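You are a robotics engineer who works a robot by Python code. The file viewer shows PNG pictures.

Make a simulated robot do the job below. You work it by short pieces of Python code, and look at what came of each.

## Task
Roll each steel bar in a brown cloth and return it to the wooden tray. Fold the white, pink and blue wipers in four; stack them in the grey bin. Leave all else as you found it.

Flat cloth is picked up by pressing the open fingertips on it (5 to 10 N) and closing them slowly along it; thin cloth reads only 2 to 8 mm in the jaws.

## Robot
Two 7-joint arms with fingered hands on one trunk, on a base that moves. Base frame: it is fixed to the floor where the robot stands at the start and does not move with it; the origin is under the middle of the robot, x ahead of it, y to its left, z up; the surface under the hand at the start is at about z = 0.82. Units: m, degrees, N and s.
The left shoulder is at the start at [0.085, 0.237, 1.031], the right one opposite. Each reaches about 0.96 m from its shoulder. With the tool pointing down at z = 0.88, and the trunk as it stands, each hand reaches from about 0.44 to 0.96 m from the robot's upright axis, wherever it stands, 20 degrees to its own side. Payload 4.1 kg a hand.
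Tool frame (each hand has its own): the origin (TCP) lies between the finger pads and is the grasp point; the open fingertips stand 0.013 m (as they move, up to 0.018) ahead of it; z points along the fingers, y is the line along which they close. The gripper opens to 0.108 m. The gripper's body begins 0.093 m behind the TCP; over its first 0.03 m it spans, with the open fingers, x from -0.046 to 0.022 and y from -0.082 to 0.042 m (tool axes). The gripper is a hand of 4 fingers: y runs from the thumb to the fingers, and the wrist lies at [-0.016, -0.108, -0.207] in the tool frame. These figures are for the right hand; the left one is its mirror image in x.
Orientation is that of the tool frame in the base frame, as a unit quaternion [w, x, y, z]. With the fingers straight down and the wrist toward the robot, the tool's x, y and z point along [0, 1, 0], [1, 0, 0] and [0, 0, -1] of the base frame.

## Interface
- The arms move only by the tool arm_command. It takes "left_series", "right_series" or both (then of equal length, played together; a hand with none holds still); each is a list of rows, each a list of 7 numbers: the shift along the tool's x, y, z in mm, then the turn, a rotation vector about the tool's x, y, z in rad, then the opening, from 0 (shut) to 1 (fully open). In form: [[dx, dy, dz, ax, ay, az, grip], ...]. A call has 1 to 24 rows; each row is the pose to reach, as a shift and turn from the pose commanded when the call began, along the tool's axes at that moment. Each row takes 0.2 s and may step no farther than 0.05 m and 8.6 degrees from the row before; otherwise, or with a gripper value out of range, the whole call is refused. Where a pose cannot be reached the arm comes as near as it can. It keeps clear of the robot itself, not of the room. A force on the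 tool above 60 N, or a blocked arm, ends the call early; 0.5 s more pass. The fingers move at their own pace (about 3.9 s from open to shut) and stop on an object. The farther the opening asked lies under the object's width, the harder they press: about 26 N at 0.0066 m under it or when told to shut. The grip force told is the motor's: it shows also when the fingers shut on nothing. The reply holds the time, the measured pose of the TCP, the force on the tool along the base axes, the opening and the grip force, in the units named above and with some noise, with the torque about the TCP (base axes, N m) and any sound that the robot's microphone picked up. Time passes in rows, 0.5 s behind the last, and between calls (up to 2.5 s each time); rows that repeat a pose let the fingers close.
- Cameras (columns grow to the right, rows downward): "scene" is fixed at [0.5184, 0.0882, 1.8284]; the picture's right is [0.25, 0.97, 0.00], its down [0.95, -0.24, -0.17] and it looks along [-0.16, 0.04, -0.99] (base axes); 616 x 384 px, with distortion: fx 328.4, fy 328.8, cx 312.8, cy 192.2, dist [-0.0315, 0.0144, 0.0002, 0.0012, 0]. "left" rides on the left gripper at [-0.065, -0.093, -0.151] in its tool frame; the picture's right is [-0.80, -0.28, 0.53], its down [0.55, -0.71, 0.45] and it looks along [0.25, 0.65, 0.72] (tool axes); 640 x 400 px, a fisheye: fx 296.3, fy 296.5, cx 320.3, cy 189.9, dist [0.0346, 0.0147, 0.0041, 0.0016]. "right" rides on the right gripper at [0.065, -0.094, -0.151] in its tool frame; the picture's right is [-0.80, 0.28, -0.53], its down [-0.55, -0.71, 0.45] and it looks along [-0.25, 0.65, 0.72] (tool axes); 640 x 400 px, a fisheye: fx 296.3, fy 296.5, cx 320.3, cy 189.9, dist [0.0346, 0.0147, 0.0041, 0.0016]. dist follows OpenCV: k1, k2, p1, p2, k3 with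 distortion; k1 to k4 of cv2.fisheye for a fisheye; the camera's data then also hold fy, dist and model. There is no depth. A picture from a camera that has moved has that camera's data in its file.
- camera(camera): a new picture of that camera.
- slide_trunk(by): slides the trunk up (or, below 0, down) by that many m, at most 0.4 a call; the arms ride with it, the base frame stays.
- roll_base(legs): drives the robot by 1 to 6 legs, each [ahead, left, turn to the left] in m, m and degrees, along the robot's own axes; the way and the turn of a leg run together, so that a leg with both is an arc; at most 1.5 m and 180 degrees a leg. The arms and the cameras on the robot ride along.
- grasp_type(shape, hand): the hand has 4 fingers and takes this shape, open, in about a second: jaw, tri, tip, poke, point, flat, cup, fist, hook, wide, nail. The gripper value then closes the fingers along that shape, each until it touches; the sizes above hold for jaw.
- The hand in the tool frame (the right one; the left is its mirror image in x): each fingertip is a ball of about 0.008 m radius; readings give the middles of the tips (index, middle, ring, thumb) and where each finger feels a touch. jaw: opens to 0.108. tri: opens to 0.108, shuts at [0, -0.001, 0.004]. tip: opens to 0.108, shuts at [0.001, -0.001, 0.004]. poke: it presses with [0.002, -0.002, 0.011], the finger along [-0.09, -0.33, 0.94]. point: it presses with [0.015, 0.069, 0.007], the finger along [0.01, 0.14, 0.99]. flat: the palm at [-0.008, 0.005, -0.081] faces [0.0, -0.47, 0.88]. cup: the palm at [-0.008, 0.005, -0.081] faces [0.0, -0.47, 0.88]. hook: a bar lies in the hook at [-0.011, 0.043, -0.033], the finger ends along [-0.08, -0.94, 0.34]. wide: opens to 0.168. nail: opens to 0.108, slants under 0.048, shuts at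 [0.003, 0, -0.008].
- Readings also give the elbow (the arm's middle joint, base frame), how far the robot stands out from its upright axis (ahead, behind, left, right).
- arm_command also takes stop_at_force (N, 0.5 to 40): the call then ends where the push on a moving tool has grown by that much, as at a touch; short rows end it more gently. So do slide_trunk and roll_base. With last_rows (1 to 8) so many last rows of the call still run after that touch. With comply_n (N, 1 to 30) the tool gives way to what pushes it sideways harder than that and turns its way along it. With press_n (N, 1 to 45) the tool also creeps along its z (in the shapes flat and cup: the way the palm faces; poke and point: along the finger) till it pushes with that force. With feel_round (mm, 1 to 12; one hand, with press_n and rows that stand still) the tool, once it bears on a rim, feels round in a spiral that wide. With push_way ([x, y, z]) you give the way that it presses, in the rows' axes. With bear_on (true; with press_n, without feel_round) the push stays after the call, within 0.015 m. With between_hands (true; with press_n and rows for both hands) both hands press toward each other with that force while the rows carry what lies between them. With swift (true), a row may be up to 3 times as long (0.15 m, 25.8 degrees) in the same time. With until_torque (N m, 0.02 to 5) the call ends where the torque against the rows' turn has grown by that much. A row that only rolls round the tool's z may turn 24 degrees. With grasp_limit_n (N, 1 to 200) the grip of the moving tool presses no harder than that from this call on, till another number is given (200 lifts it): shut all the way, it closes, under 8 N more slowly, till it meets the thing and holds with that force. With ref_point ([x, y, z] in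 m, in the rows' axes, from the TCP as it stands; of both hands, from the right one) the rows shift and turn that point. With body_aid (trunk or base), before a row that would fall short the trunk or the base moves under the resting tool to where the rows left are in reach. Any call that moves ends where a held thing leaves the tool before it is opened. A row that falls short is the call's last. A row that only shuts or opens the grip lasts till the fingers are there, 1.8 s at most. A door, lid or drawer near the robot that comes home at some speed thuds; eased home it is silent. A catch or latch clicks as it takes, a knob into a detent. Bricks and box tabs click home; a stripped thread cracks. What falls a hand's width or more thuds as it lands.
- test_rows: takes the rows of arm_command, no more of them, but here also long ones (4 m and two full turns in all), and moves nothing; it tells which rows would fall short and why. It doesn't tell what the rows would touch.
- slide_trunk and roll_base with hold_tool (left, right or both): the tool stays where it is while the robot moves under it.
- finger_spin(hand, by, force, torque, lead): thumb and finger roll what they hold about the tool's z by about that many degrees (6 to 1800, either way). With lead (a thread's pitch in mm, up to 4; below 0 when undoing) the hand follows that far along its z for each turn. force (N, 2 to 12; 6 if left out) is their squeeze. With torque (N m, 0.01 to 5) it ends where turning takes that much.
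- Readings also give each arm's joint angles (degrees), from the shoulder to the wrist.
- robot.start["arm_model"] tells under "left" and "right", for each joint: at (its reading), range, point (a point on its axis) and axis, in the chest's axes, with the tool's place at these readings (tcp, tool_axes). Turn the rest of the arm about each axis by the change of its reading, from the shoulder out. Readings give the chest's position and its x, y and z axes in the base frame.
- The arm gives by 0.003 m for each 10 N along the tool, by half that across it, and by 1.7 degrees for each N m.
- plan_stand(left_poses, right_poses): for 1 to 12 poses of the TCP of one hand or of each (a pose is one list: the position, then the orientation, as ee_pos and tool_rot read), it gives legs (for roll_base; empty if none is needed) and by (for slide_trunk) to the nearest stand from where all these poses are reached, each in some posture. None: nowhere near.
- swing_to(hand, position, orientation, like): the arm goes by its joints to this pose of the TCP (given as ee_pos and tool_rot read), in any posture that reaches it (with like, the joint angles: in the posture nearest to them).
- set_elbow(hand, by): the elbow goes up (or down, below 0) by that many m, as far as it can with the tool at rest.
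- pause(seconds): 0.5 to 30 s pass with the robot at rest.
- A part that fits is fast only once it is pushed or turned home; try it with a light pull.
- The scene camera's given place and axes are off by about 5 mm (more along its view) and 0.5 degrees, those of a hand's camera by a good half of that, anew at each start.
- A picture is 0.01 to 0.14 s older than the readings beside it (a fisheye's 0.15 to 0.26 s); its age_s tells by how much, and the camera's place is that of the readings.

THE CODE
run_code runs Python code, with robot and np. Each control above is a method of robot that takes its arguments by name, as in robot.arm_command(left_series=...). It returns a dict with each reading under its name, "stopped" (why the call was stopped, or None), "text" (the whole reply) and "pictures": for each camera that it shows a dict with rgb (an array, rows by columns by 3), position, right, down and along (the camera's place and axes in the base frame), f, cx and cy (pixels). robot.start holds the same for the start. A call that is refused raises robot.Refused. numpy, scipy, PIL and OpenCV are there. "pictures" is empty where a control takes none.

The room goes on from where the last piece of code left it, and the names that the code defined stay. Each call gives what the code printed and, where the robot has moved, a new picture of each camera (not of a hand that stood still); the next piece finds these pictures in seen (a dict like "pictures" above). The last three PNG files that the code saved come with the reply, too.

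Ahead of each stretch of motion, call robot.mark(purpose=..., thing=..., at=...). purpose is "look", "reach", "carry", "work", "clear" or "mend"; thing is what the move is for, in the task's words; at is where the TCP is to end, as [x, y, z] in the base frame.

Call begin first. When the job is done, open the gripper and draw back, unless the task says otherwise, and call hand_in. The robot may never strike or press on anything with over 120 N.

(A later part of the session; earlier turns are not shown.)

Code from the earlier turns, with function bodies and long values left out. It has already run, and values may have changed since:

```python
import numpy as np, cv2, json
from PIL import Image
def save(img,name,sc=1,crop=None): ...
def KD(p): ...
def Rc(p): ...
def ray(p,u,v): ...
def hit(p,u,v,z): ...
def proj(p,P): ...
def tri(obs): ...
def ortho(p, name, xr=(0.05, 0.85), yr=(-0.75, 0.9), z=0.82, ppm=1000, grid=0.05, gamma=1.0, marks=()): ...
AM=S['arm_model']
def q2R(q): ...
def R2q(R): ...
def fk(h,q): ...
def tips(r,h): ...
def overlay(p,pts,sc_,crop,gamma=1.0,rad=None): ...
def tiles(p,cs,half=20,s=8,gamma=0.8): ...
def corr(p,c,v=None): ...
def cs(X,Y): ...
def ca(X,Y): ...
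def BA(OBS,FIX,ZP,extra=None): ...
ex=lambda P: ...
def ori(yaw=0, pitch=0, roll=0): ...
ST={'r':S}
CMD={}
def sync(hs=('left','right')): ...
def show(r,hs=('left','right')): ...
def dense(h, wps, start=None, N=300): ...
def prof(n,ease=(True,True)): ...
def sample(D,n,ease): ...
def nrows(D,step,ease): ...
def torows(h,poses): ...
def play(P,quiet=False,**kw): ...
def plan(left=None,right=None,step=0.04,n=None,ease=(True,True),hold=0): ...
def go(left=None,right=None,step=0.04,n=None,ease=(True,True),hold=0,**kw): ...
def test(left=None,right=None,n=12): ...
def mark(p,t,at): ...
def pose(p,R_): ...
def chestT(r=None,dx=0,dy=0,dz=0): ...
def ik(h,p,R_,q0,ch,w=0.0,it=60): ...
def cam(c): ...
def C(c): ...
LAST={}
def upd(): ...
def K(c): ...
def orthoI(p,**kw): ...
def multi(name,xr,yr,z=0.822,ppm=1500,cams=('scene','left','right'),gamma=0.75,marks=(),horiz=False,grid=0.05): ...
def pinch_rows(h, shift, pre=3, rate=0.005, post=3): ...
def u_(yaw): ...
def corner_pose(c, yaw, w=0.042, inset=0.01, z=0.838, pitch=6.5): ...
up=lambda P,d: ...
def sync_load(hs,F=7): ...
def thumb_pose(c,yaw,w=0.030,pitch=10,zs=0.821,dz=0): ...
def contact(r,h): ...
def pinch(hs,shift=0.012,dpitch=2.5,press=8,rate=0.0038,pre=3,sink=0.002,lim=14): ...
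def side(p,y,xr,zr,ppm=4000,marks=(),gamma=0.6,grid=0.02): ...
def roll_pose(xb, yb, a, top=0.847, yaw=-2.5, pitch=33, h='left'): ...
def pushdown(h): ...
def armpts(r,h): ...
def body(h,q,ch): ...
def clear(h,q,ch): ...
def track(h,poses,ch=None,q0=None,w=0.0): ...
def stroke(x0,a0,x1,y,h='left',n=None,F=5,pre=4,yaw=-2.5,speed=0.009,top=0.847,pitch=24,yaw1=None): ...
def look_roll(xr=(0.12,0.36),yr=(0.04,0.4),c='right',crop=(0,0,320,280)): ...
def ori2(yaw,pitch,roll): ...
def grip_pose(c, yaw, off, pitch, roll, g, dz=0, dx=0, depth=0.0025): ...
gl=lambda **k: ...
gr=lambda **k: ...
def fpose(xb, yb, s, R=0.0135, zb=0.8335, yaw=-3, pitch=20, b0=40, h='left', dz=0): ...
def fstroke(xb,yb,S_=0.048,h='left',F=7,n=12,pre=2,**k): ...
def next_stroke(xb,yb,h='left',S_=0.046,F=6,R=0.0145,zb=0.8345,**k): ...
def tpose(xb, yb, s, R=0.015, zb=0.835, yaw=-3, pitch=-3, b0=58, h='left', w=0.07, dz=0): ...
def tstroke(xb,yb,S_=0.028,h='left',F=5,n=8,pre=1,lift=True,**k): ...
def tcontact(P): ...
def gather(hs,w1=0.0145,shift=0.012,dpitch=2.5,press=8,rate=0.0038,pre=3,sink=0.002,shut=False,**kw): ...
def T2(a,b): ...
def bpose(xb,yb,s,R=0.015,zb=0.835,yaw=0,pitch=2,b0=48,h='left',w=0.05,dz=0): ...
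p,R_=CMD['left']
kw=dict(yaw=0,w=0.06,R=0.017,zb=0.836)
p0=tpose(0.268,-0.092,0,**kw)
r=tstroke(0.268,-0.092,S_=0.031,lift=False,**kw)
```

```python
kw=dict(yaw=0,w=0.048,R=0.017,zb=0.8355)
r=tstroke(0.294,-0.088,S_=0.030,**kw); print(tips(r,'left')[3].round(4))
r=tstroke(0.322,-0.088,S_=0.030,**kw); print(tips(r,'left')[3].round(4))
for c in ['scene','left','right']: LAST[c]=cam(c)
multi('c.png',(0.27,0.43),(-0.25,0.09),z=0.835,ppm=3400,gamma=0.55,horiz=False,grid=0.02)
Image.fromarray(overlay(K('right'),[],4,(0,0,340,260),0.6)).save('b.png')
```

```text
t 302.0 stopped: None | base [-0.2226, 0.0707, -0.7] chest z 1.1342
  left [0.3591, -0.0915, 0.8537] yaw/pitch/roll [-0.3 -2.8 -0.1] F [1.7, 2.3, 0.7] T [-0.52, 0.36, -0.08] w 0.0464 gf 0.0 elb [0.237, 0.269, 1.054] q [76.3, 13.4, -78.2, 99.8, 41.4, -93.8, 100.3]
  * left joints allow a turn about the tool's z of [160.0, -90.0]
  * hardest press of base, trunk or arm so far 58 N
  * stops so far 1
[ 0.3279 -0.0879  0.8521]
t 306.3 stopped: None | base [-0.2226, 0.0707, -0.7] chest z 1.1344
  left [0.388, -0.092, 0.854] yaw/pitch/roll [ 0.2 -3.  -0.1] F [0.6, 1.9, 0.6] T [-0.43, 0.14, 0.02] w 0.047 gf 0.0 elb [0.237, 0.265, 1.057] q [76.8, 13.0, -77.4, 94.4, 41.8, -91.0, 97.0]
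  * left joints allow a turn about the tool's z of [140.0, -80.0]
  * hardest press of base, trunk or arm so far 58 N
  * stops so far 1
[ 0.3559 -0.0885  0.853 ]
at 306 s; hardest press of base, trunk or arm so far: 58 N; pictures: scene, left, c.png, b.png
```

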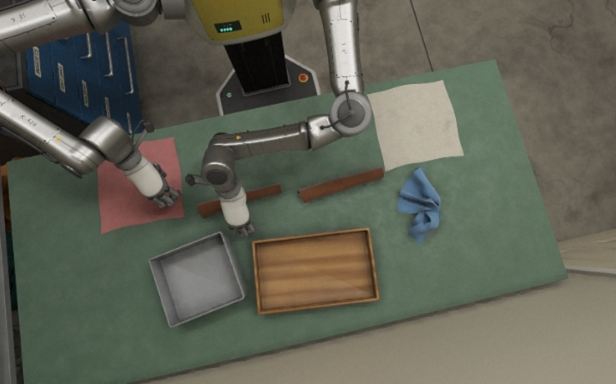

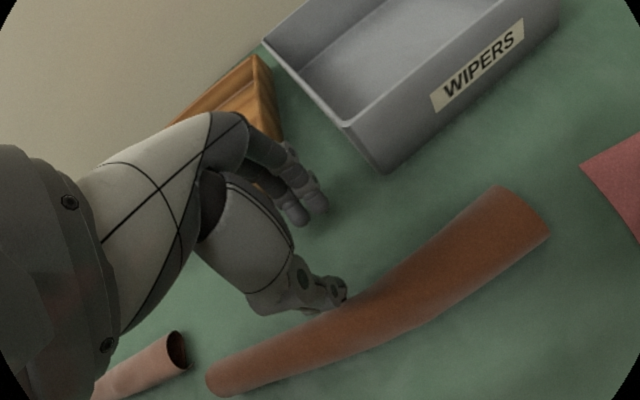

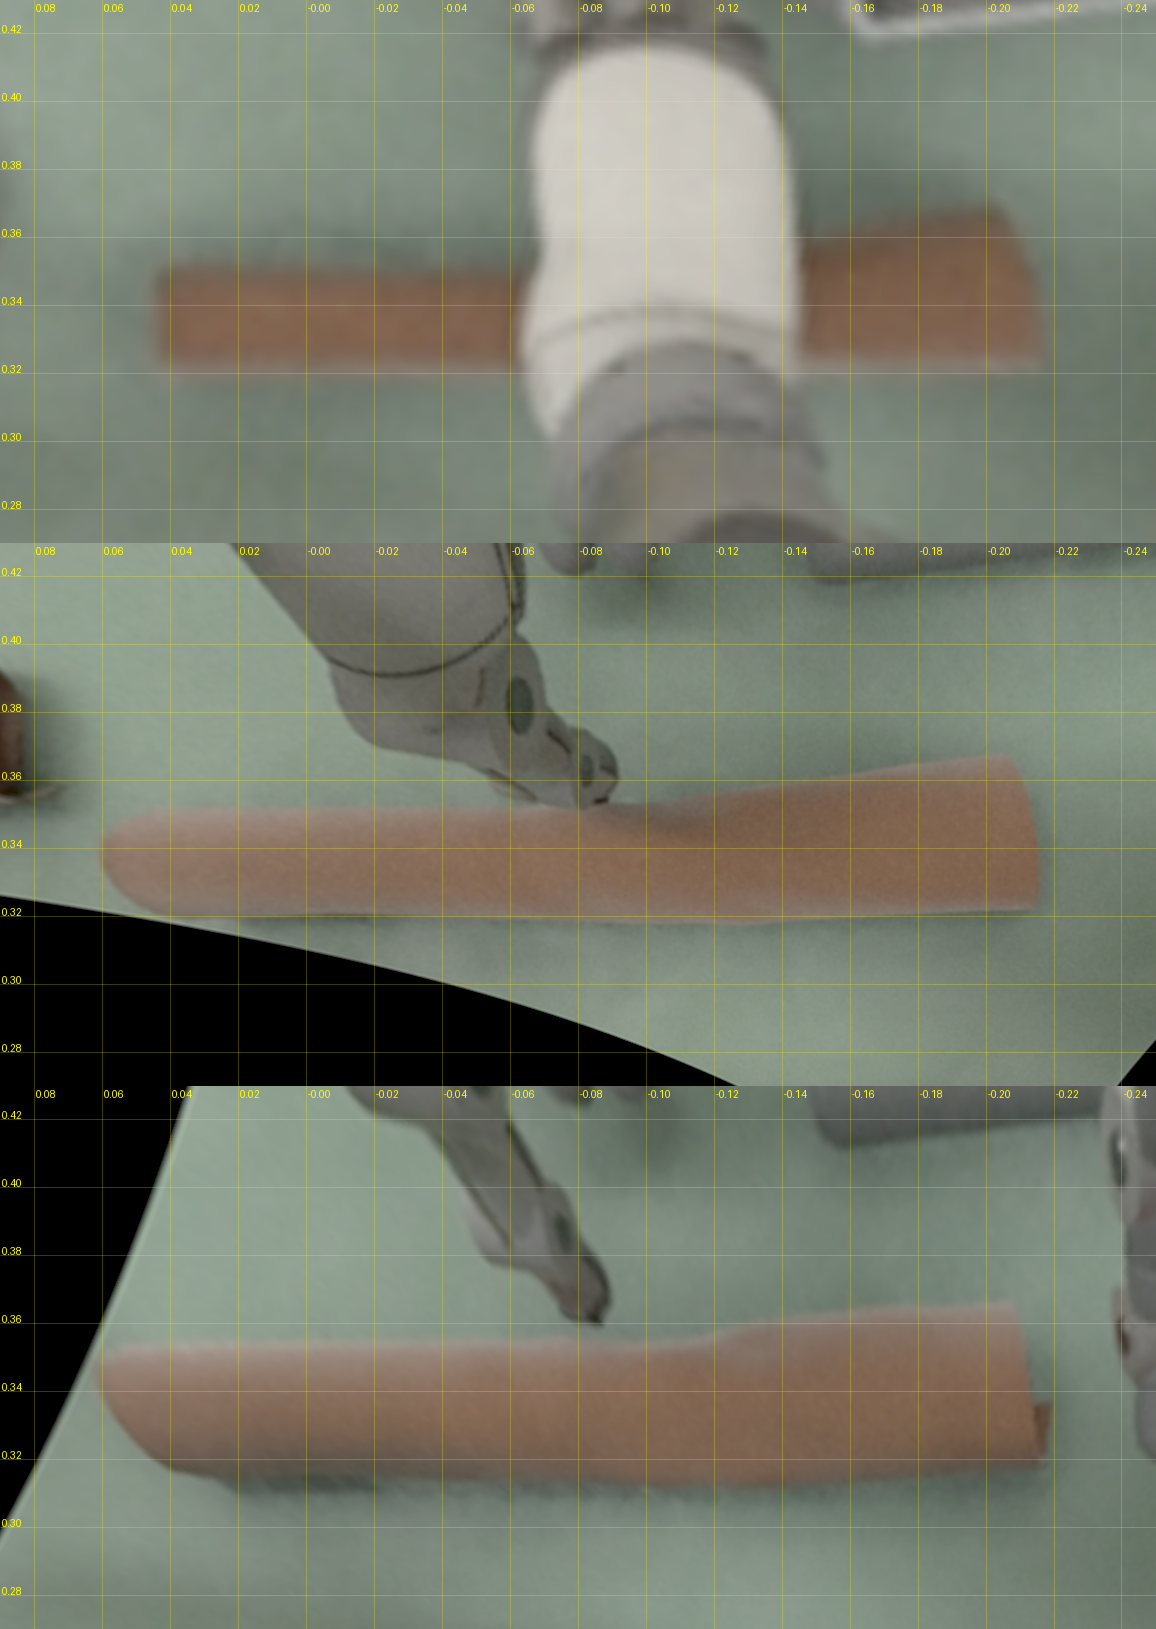

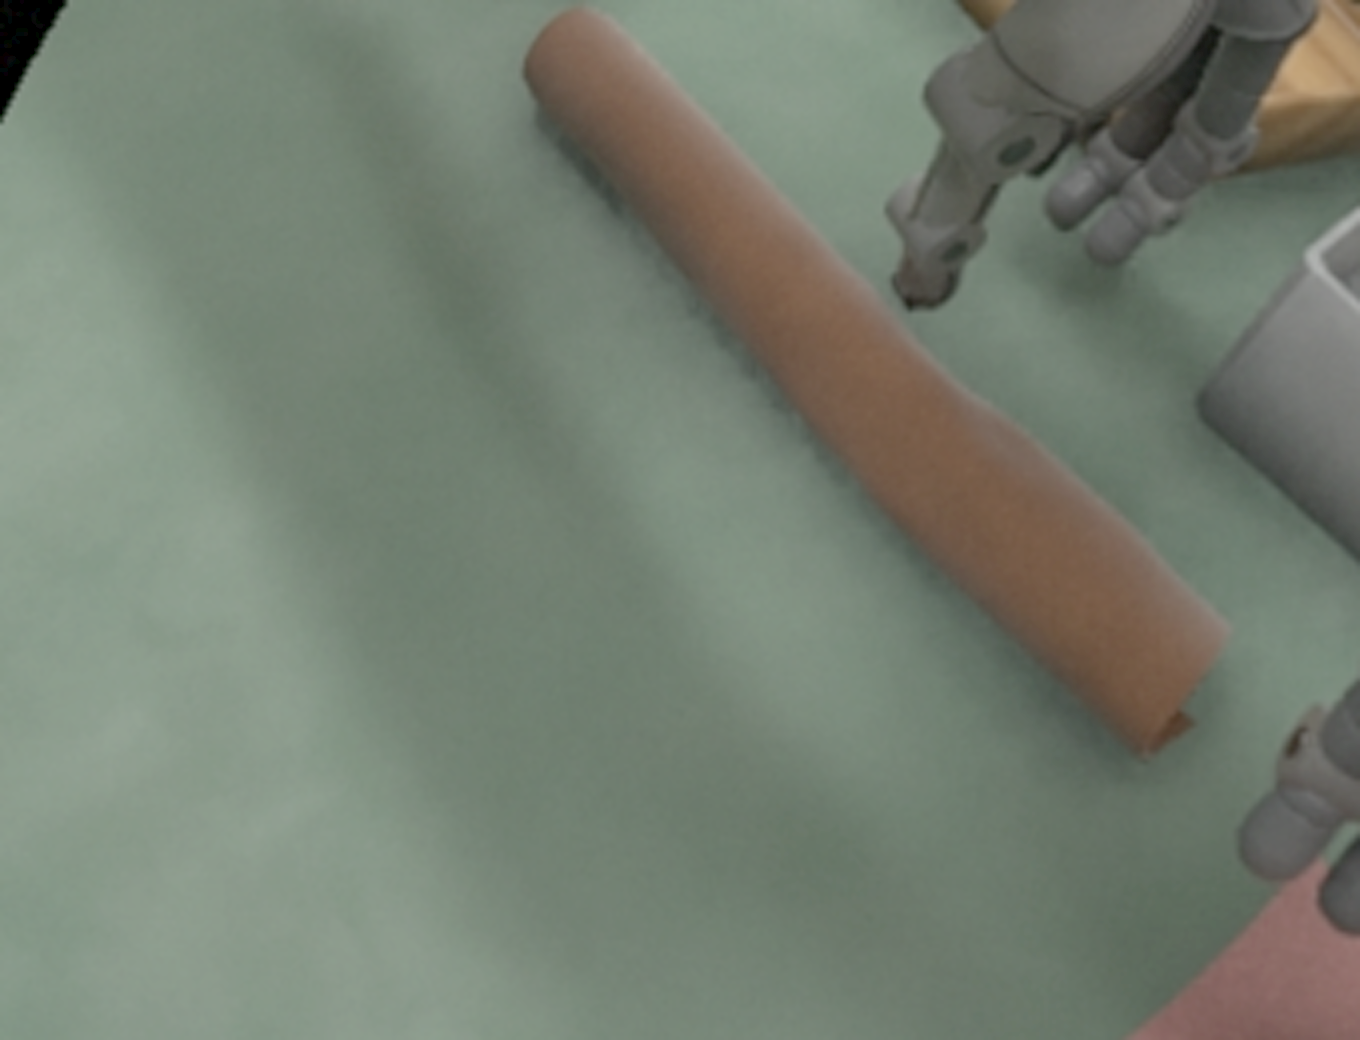

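```python
sync(['left']); p,R_=CMD['left']
G2=np.array([0.3365,-0.088,0.835]); RG=ori(0,0)
mark('reach','steel bar rolled in brown cloth',G2)
r=go(left=[(p+[-0.006,0,0.020],ori(0,-2),0.52),(G2+[0.004,0,0.040],RG,0.60),(G2+[0,0,0.022],RG,0.60),(G2,RG,0.60)],n=10,quiet=True)
print(tips(r,'left').round(4),r['left_contact_force'])
mark('reach','steel bar rolled in brown cloth',G2)
r=play({'left':[(G2,RG,g) for g in(0.52,0.45,0.38,0.31,0.24)]+[(G2,RG,0.0)]*3},grasp_limit_n=200)
print(tips(r,'left').round(4))
for c in ['scene','left','right']: LAST[c]=cam(c)
Image.fromarray(overlay(K('right'),[],4,(0,0,340,260),0.6)).save('b.png')
```

```text
[[ 0.3757 -0.0967  0.8293]
 [ 0.3764 -0.0792  0.8317]
 [ 0.377  -0.061   0.8348]
 [ 0.2959 -0.0838  0.8318]] [1.7, 3.7, 1.0]
t 312.0 stopped: None | base [-0.2226, 0.0707, -0.7] chest z 1.1332
  left [0.3365, -0.0883, 0.8351] yaw/pitch/roll [-0.2 -0.2 -0. ] F [1.2, 3.5, 1.3] T [-0.7, 0.22, -0.29] w 0.0238 gf 26.2 elb [0.232, 0.272, 1.035] q [73.8, 13.1, -80.9, 103.8, 36.1, -96.3, 104.0]
  * left_mean force [1.51, 3.86, 1.1]
  * left_touch [[-0.009, 0.0135, 0.0018], None, None, None]
  * right_mean force [-1.06, -1.59, -0.2]
  * left joints allow a turn about the tool's z of [200.0, -80.0]
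  * hardest press of base, trunk or arm so far 58 N
  * stops so far 1
[[ 0.3562 -0.0972  0.83  ]
 [ 0.3577 -0.0785  0.832 ]
 [ 0.357  -0.0603  0.8352]
 [ 0.3167 -0.0873  0.833 ]]
at 313 s; hardest press of base, trunk or arm so far: 58 N; pictures: scene, left, b.png
```

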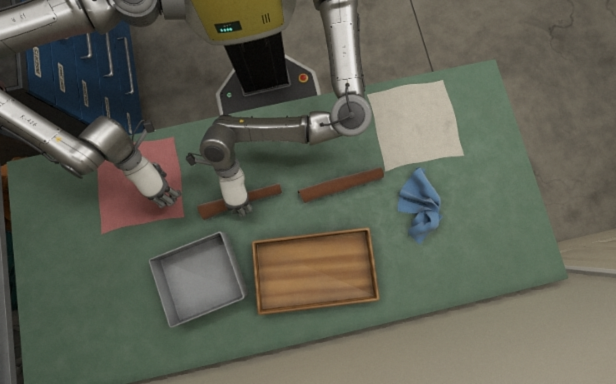

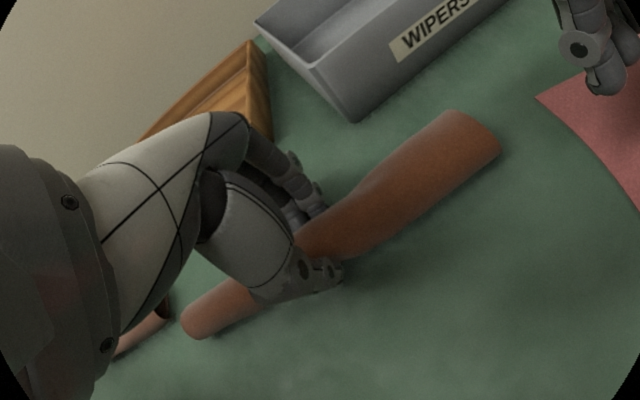

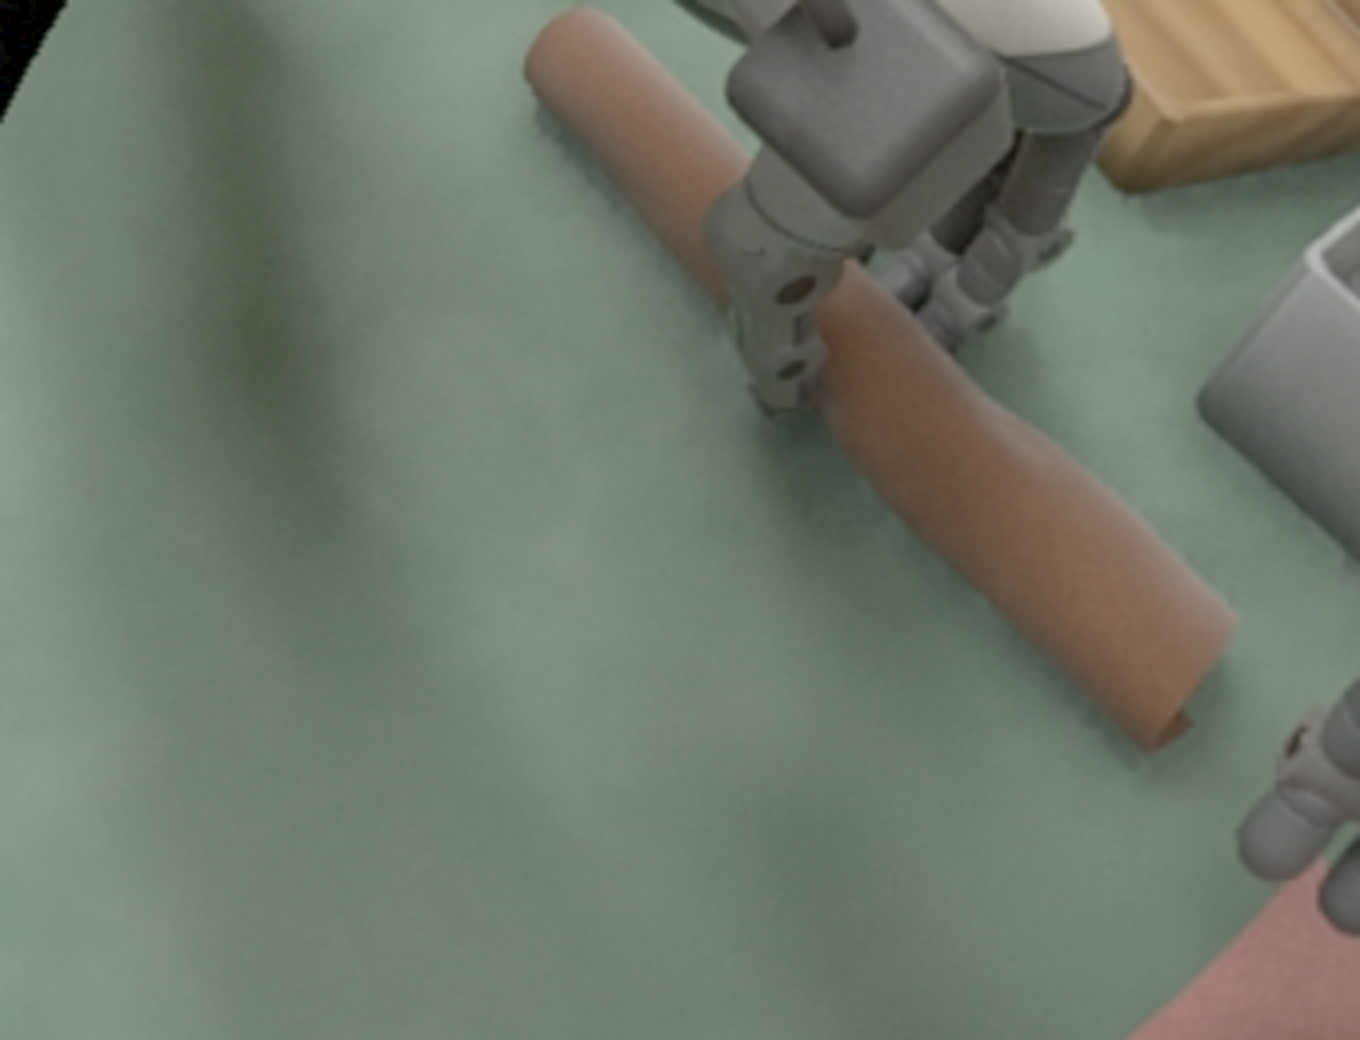

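```python
mark('carry','steel bar rolled in brown cloth',[0.627,0.081,0.843])
r=go(left=[(G2+[0.001,0.003,0.028],RG,0.0)],n=7,ease=(True,False))
print(r['left_fingertips'])
for c in ['scene','left','right']: LAST[c]=cam(c)
Image.fromarray(overlay(K('right'),[],4,(0,0,340,260),0.6)).save('b.png')
```

```text
t 314.6 stopped: None | base [-0.2226, 0.0707, -0.7] chest z 1.1331
  left [0.3373, -0.0847, 0.8607] yaw/pitch/roll [-0.1 -0.2 -0. ] F [1.5, 1.5, -7.2] T [-0.41, 0.3, -0.19] w 0.0181 gf 25.9 elb [0.237, 0.275, 1.051] q [75.9, 14.3, -79.0, 105.9, 38.7, -98.0, 104.0]
  * left_touch [[-0.0095, 0.0123, 0.0039], None, None, None]
  * left joints allow a turn about the tool's z of [210.0, -80.0]
  * hardest press of base, trunk or arm so far 58 N
  * stops so far 1
[[-0.0113, 0.0193, 0.0057], [0.0084, 0.0205, 0.0045], [0.0277, 0.0175, -0.0008], [0.0013, -0.0212, 0.0036]]
at 316 s; hardest press of base, trunk or arm so far: 58 N; pictures: scene, left, b.png
```

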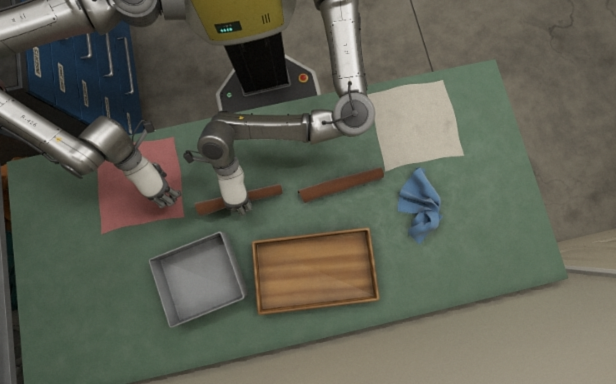

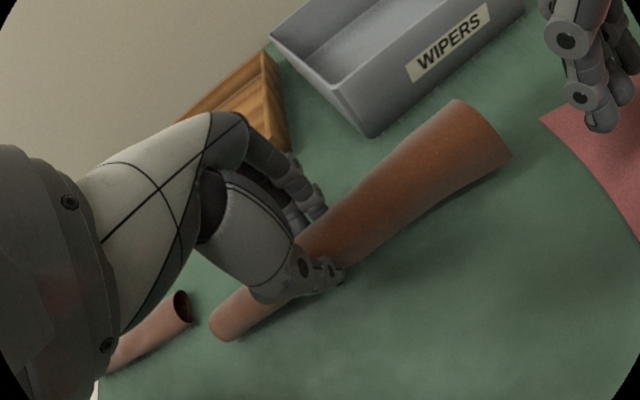

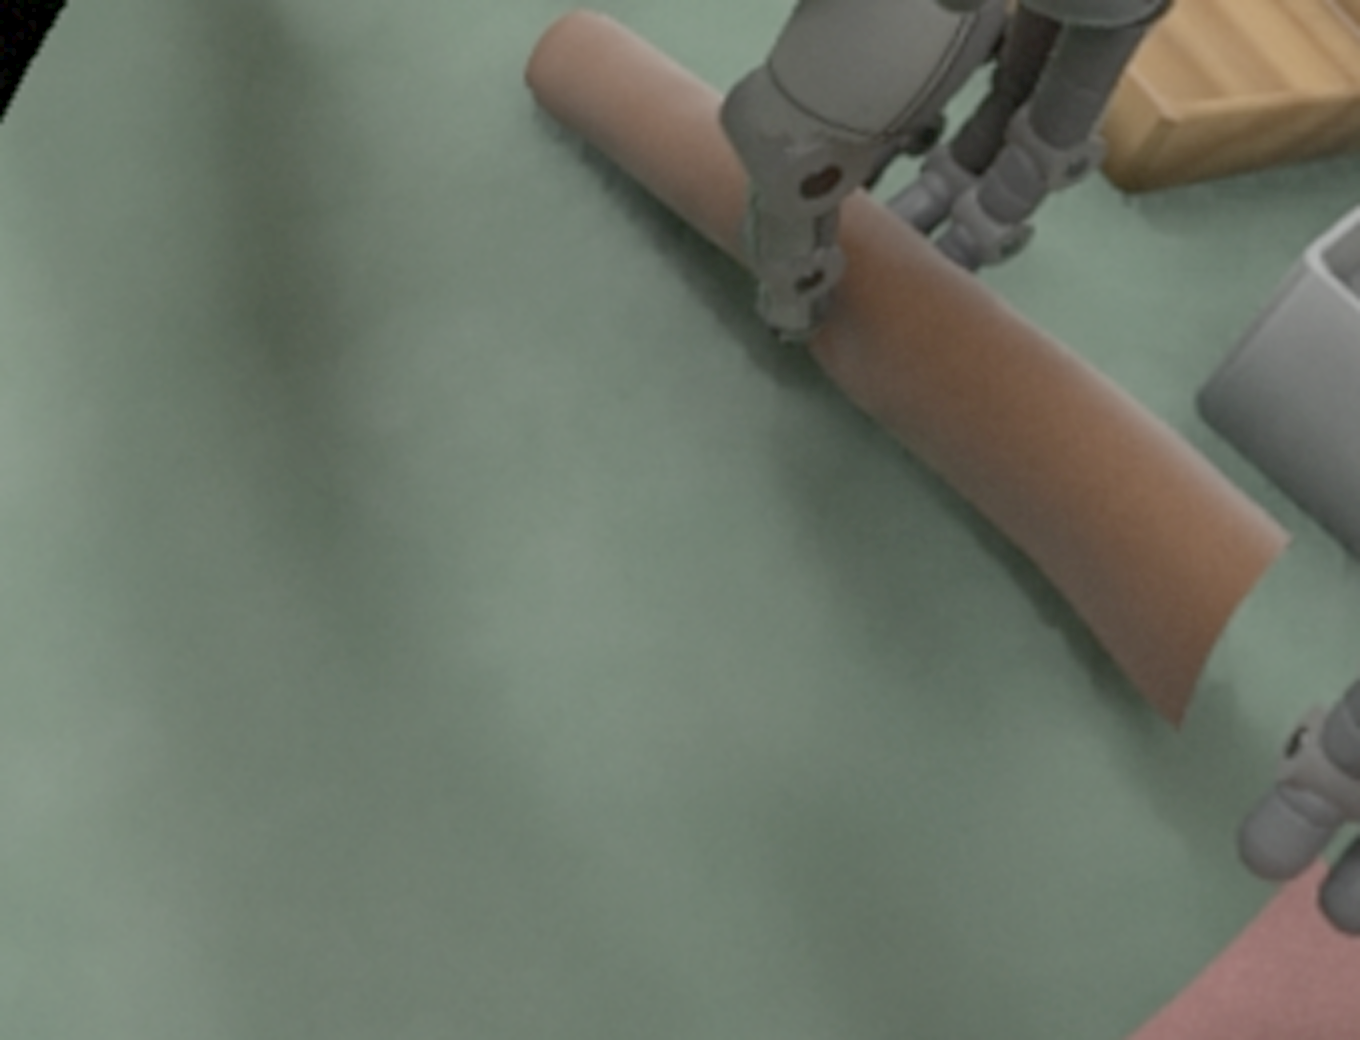

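```python
mark('mend','steel bar rolled in brown cloth',G2)
Gd=np.array([0.325,-0.088,0.8365])
r=go(left=[(np.array([0.329,-0.086,0.850]),RG,0.0),(Gd,RG,0.0)],n=6,quiet=True); print(r['left_contact_force'],r['left_gripper_width'],r['stopped'])
RG2=ori(0,1.5,-7)
Gn=np.array([0.325,-0.081,0.8335])
tp=np.array([[-0.009,0.03,0.0045],[0.01,0.03,0.0035],[0.028,0.03,0.0],[0.003,-0.03,0.0025]]); print((Gn+tp@RG2.T).round(4))
P=[(Gd,RG,0.25),(Gd,RG,0.33),(Gd+[0,0.001,0.001],RG,0.40)]+[(Gd*(1-s)+Gn*s+[0,0,0.003*np.sin(np.pi*s)],ori(0,1.5*s,-7*s),0.46) for s in(0.33,0.67,1.0)]
r=play({'left':P}); print(tips(r,'left').round(4))
for c in ['scene','left','right']: LAST[c]=cam(c)
Image.fromarray(overlay(K('right'),[],4,(0,0,340,260),0.6)).save('b.png')
multi('c.png',(0.25,0.41),(-0.25,0.09),z=0.835,ppm=3400,gamma=0.55,horiz=False,grid=0.02)
```

```text
[3.6, 1.5, 3.8] 0.0186 None
[[ 0.3551 -0.0904  0.8309]
 [ 0.3551 -0.0714  0.8296]
 [ 0.355  -0.0531  0.8309]
 [ 0.2951 -0.0784  0.8299]]
t 321.3 stopped: None | base [-0.2226, 0.0707, -0.7] chest z 1.1333
  left [0.3247, -0.0803, 0.8336] yaw/pitch/roll [-0.2  1.5 -7. ] F [2.3, 0.8, 1.0] T [-0.27, 0.26, -0.14] w 0.049 gf 0.0 elb [0.227, 0.303, 1.016] q [69.9, 16.7, -81.1, 110.1, 29.9, -93.7, 108.4]
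  * left_touch [None, [0.014, 0.0306, 0.0132], None, None]
  * left joints allow a turn about the tool's z of [90.0, -70.0]
  * hardest press of base, trunk or arm so far 58 N
  * stops so far 1
[[ 0.3573 -0.0897  0.8322]
 [ 0.3581 -0.0719  0.8294]
 [ 0.3577 -0.0543  0.8307]
 [ 0.2915 -0.0776  0.8288]]
at 321 s; hardest press of base, trunk or arm so far: 58 N; pictures: scene, left, b.png, c.png
```

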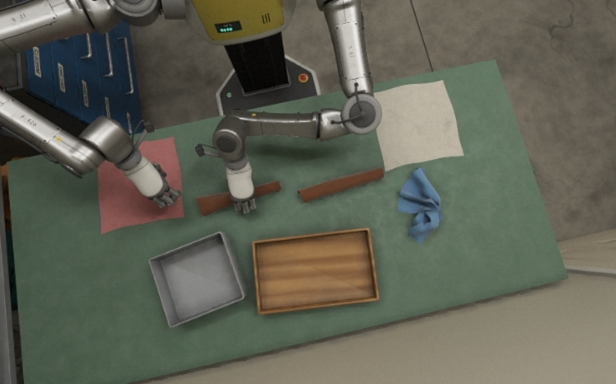

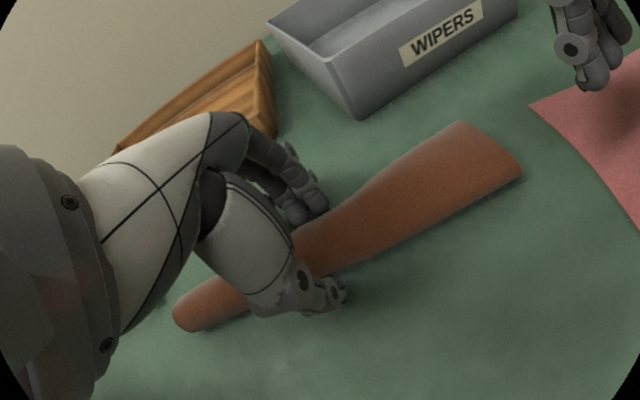

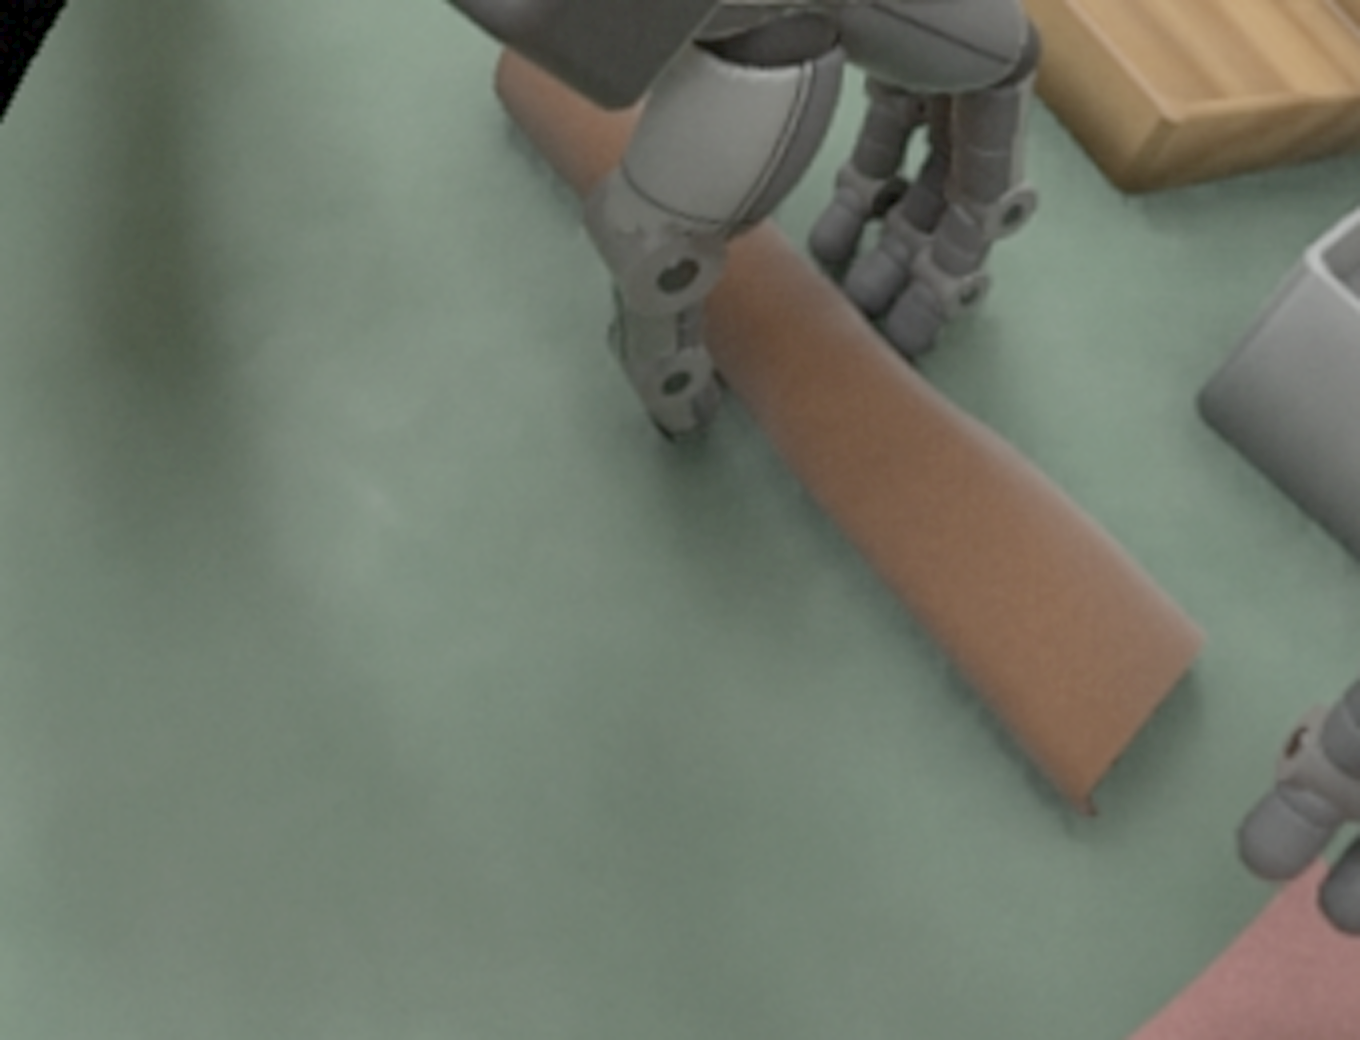

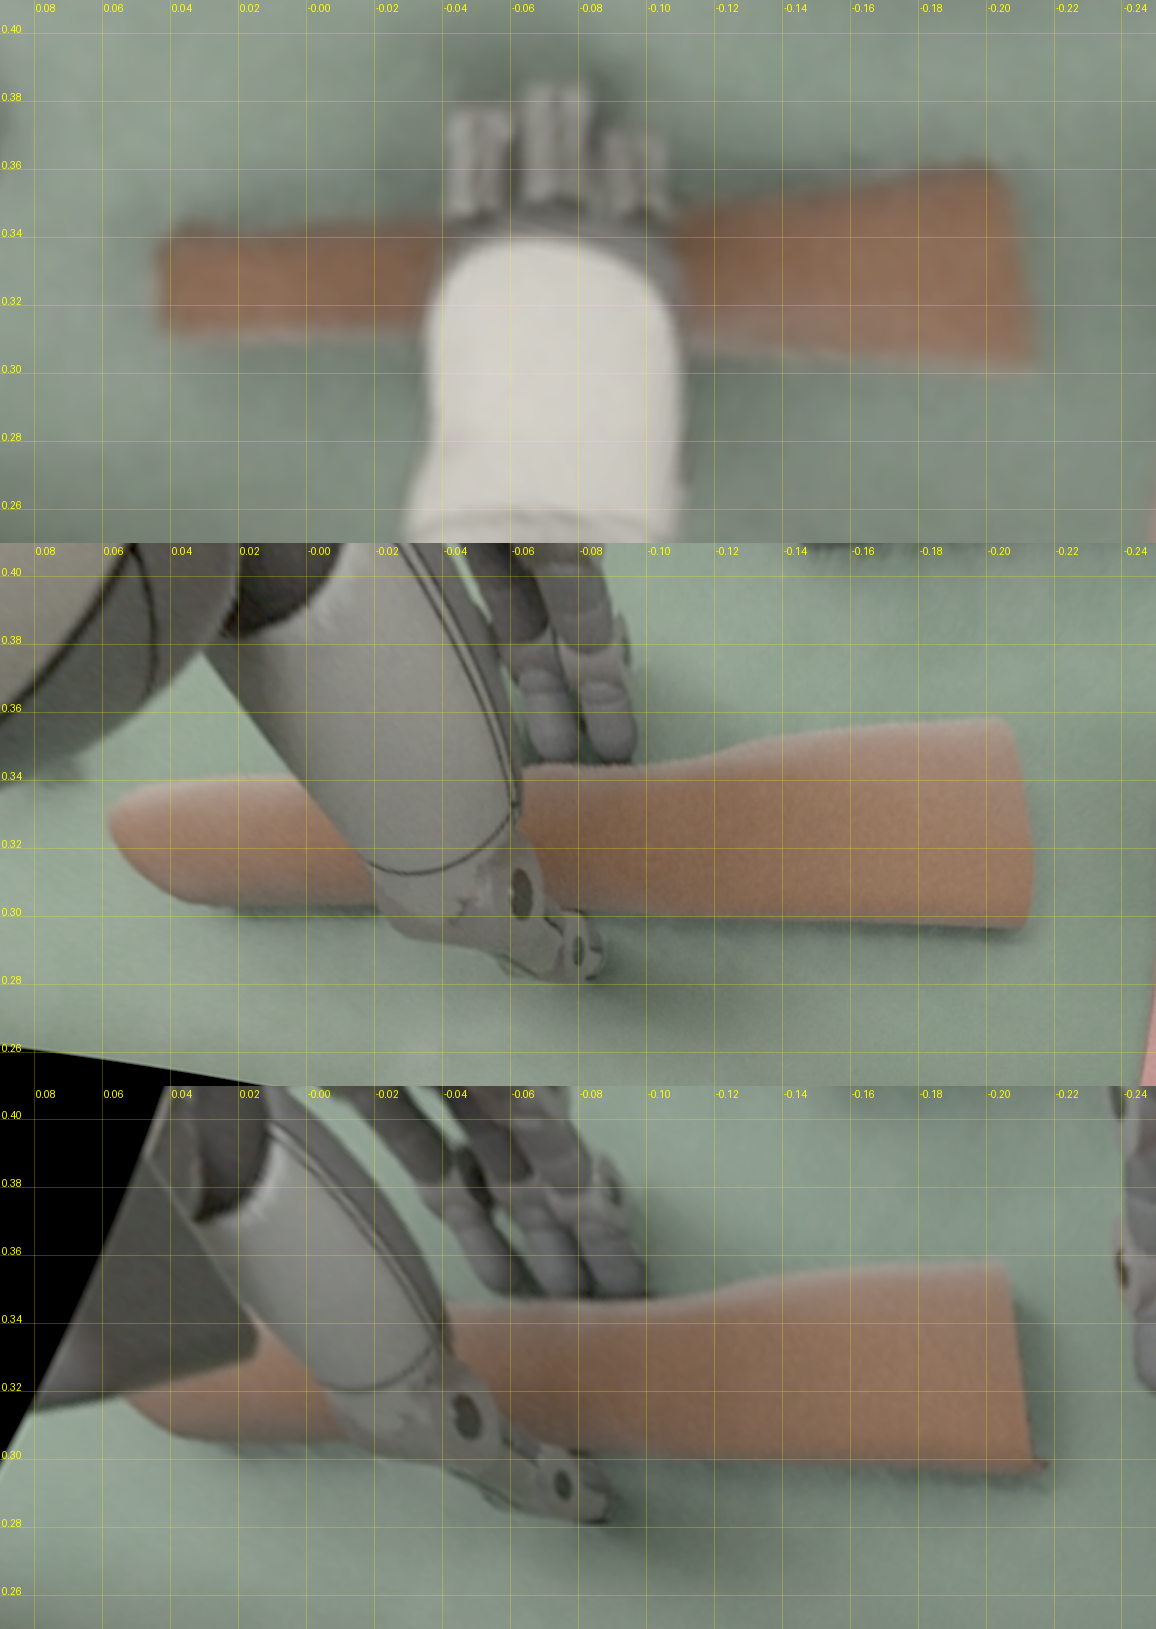

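```python
G=Gn+[0.001,0,-0.0003]
r=play({'left':[(G,RG2,g) for g in(0.39,0.32,0.25)]+[(G,RG2,0.0)]*3}); print(tips(r,'left').round(4))
mark('carry','steel bar rolled in brown cloth',[0.627,0.084,0.842])
r=go(left=[(G+[0.001,0.003,0.028],RG2,0.0)],n=7,ease=(True,False))
print(r['left_fingertips'])
for c in ['scene','left','right']: LAST[c]=cam(c)
Image.fromarray(overlay(K('right'),[],4,(0,0,340,260),0.6)).save('b.png')
```

```text
t 323.3 stopped: None | base [-0.2226, 0.0707, -0.7] chest z 1.1332
  left [0.3258, -0.0813, 0.8335] yaw/pitch/roll [-0.2  1.4 -7. ] F [2.1, 1.5, 0.7] T [-0.3, 0.23, -0.15] w 0.0242 gf 26.6 elb [0.227, 0.302, 1.016] q [70.0, 16.6, -81.0, 109.8, 30.0, -93.6, 108.2]
  * left_mean force [1.1, 1.76, 0.71]
  * left_touch [[-0.0096, 0.0144, 0.0028], [0.014, 0.0175, 0.0119], None, None]
  * right_mean force [-1.39, -1.37, -0.33]
  * left joints allow a turn about the tool's z of [90.0, -70.0]
  * hardest press of base, trunk or arm so far 58 N
  * stops so far 1
[[ 0.3462 -0.0912  0.8311]
 [ 0.3465 -0.0724  0.8292]
 [ 0.3453 -0.055   0.8295]
 [ 0.307  -0.0801  0.8307]]
t 325.5 stopped: None | base [-0.2226, 0.0707, -0.7] chest z 1.133
  left [0.327, -0.0777, 0.861] yaw/pitch/roll [-0.2  1.4 -7.1] F [1.3, 2.3, -6.5] T [-0.47, 0.21, -0.17] w 0.021 gf 25.4 elb [0.232, 0.305, 1.032] q [72.0, 17.7, -78.7, 112.0, 32.7, -95.6, 108.0]
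  * left_touch [[-0.0105, 0.012, 0.0034], None, None, None]
  * left joints allow a turn about the tool's z of [90.0, -70.0]
  * hardest press of base, trunk or arm so far 58 N
  * stops so far 1
[[-0.0102, 0.0185, 0.0038], [0.0099, 0.0197, 0.0054], [0.0267, 0.0194, 0.0012], [0.0012, -0.021, 0.0025]]
at 326 s; hardest press of base, trunk or arm so far: 58 N; pictures: scene, left, b.png
```

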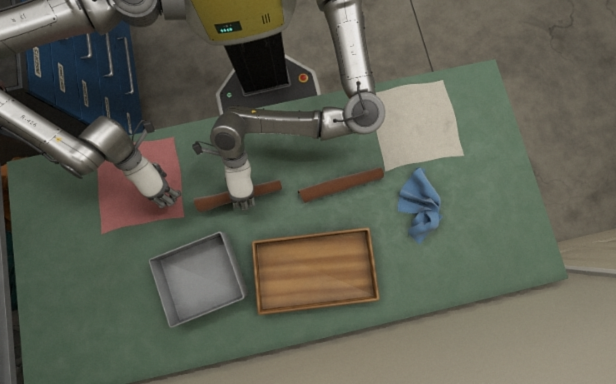

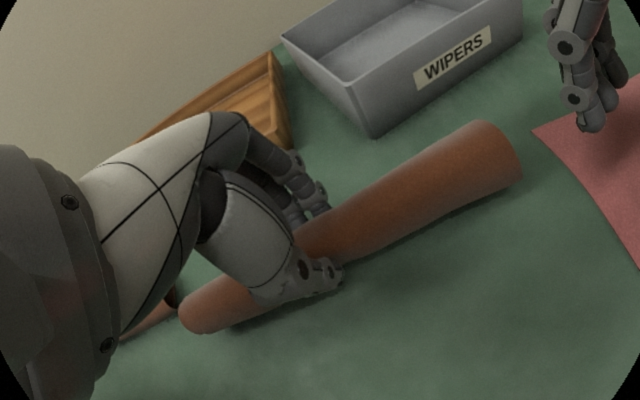

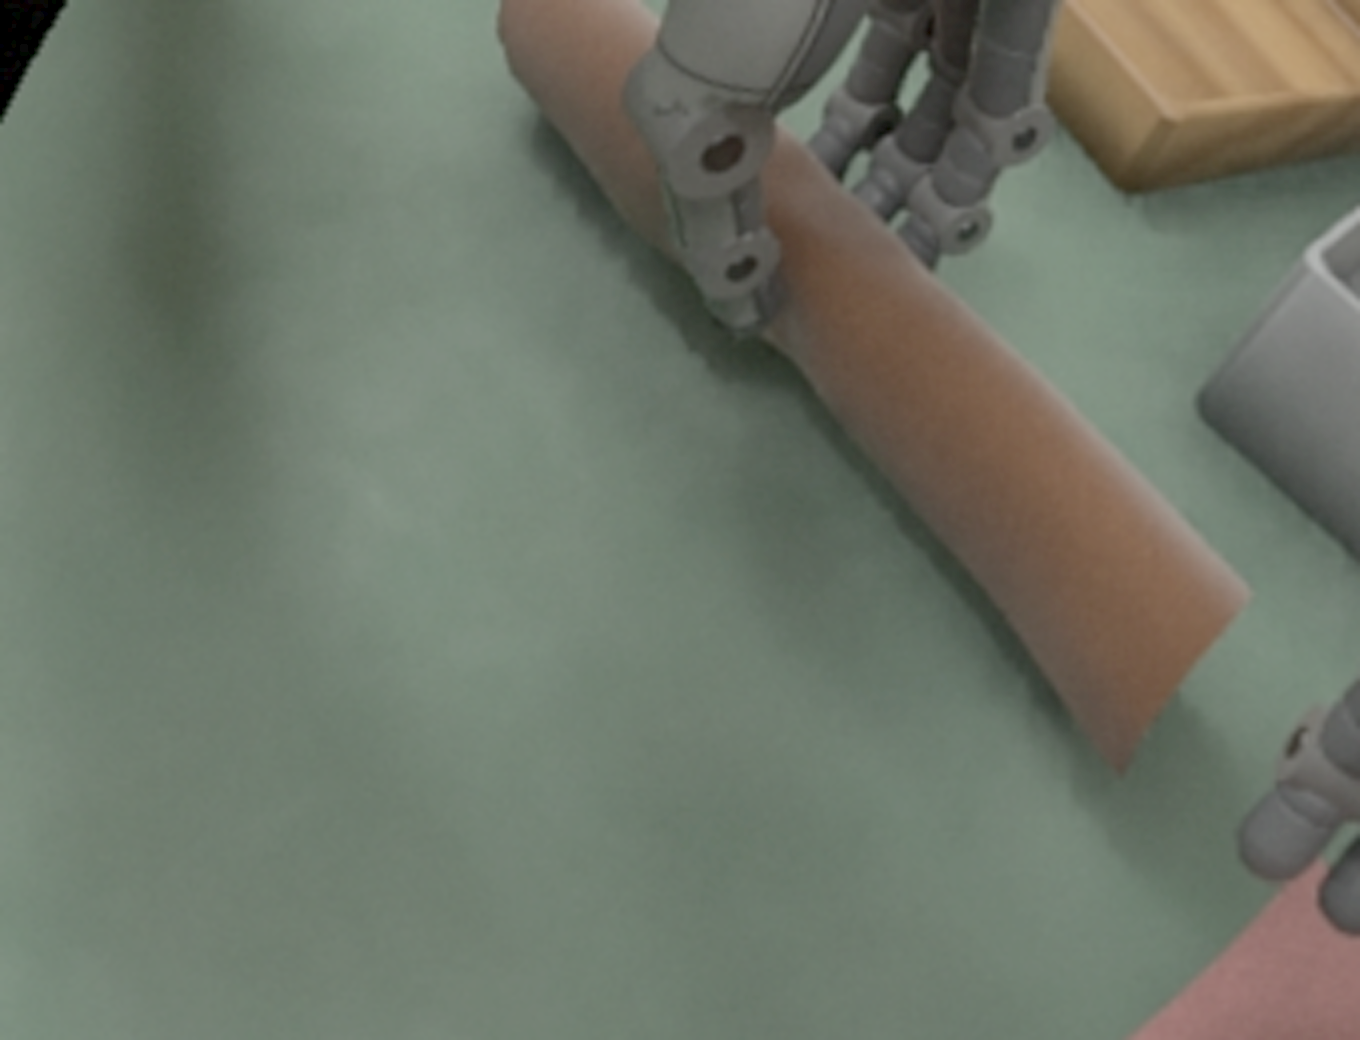

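```python
RT=ori(-7.7,1.5,-7)
T2p=np.array([0.626,0.085,0.8425]); uT=u_(-7.7)
W=[(np.array([0.335,-0.055,0.895]),ori(-1,1.5,-7),0.0),(np.array([0.385,0.015,0.922]),ori(-3,1.5,-7),0.0),(np.array([0.48,0.068,0.925]),ori(-6,1.5,-7),0.0),(np.array([0.60,0.086,0.915]),RT,0.0),(T2p+uT*0.011+[0,0,0.046],RT,0.0)]
track('left',W+[(T2p,RT)])
mark('carry','steel bar rolled in brown cloth',T2p)
r=go(left=W,step=0.022)
for c in ['scene','left']: LAST[c]=cam(c)
multi('c.png',(0.45,0.76),(-0.14,0.30),z=0.858,ppm=2400,gamma=0.7,horiz=False,grid=0.02,cams=('scene','left'))
```

```text
left [ 0.335 -0.055  0.895] err 0.0001 [ 74.  22. -75. 116.  36. -97. 106.] elb [0.24 0.33 1.05] clear (0.148, 'table') (0.164, 'table')
  left [0.385 0.015 0.922] err 0.0000 [ 73.  33. -71. 117.  40. -89.  96.] elb [0.23 0.4  1.07] clear (0.168, 'table') (0.188, 'table')
  left [0.48  0.068 0.925] err 0.0000 [ 73.  38. -69. 104.  45. -75.  80.] elb [0.23 0.43 1.09] clear (0.19, 'table') (0.202, 'table')
  left [0.6   0.086 0.915] err 0.0000 [ 77.  31. -69.  75.  54. -61.  61.] elb [0.24 0.38 1.1 ] clear (0.183, 'tray') (0.183, 'tray')
  left [0.637 0.084 0.889] err 0.0000 [ 78.  25. -70.  61.  57. -55.  54.] elb [0.25 0.34 1.09] clear (0.158, 'tray') (0.158, 'tray')
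  left [0.626 0.085 0.842] err 0.0001 [ 74.  25. -72.  62.  52. -52.  57.] elb [0.24 0.34 1.06] clear (0.11, 'tray') (0.11, 'tray')
t 330.4 stopped: None | base [-0.2224, 0.0707, -0.7] chest z 1.1331
  left [0.6382, 0.0839, 0.888] yaw/pitch/roll [-7.6  1.4 -7. ] F [1.6, 1.6, -6.4] T [-0.49, 0.28, -0.15] w 0.014 gf 26.3 elb [0.245, 0.339, 1.092] q [78.2, 25.0, -70.7, 60.7, 56.3, -54.9, 54.3]
  * left joints allow a turn about the tool's z of [40.0, -50.0]
  * hardest press of base, trunk or arm so far 58 N
  * stops so far 1
at 331 s; hardest press of base, trunk or arm so far: 58 N; pictures: scene, left, c.png
```

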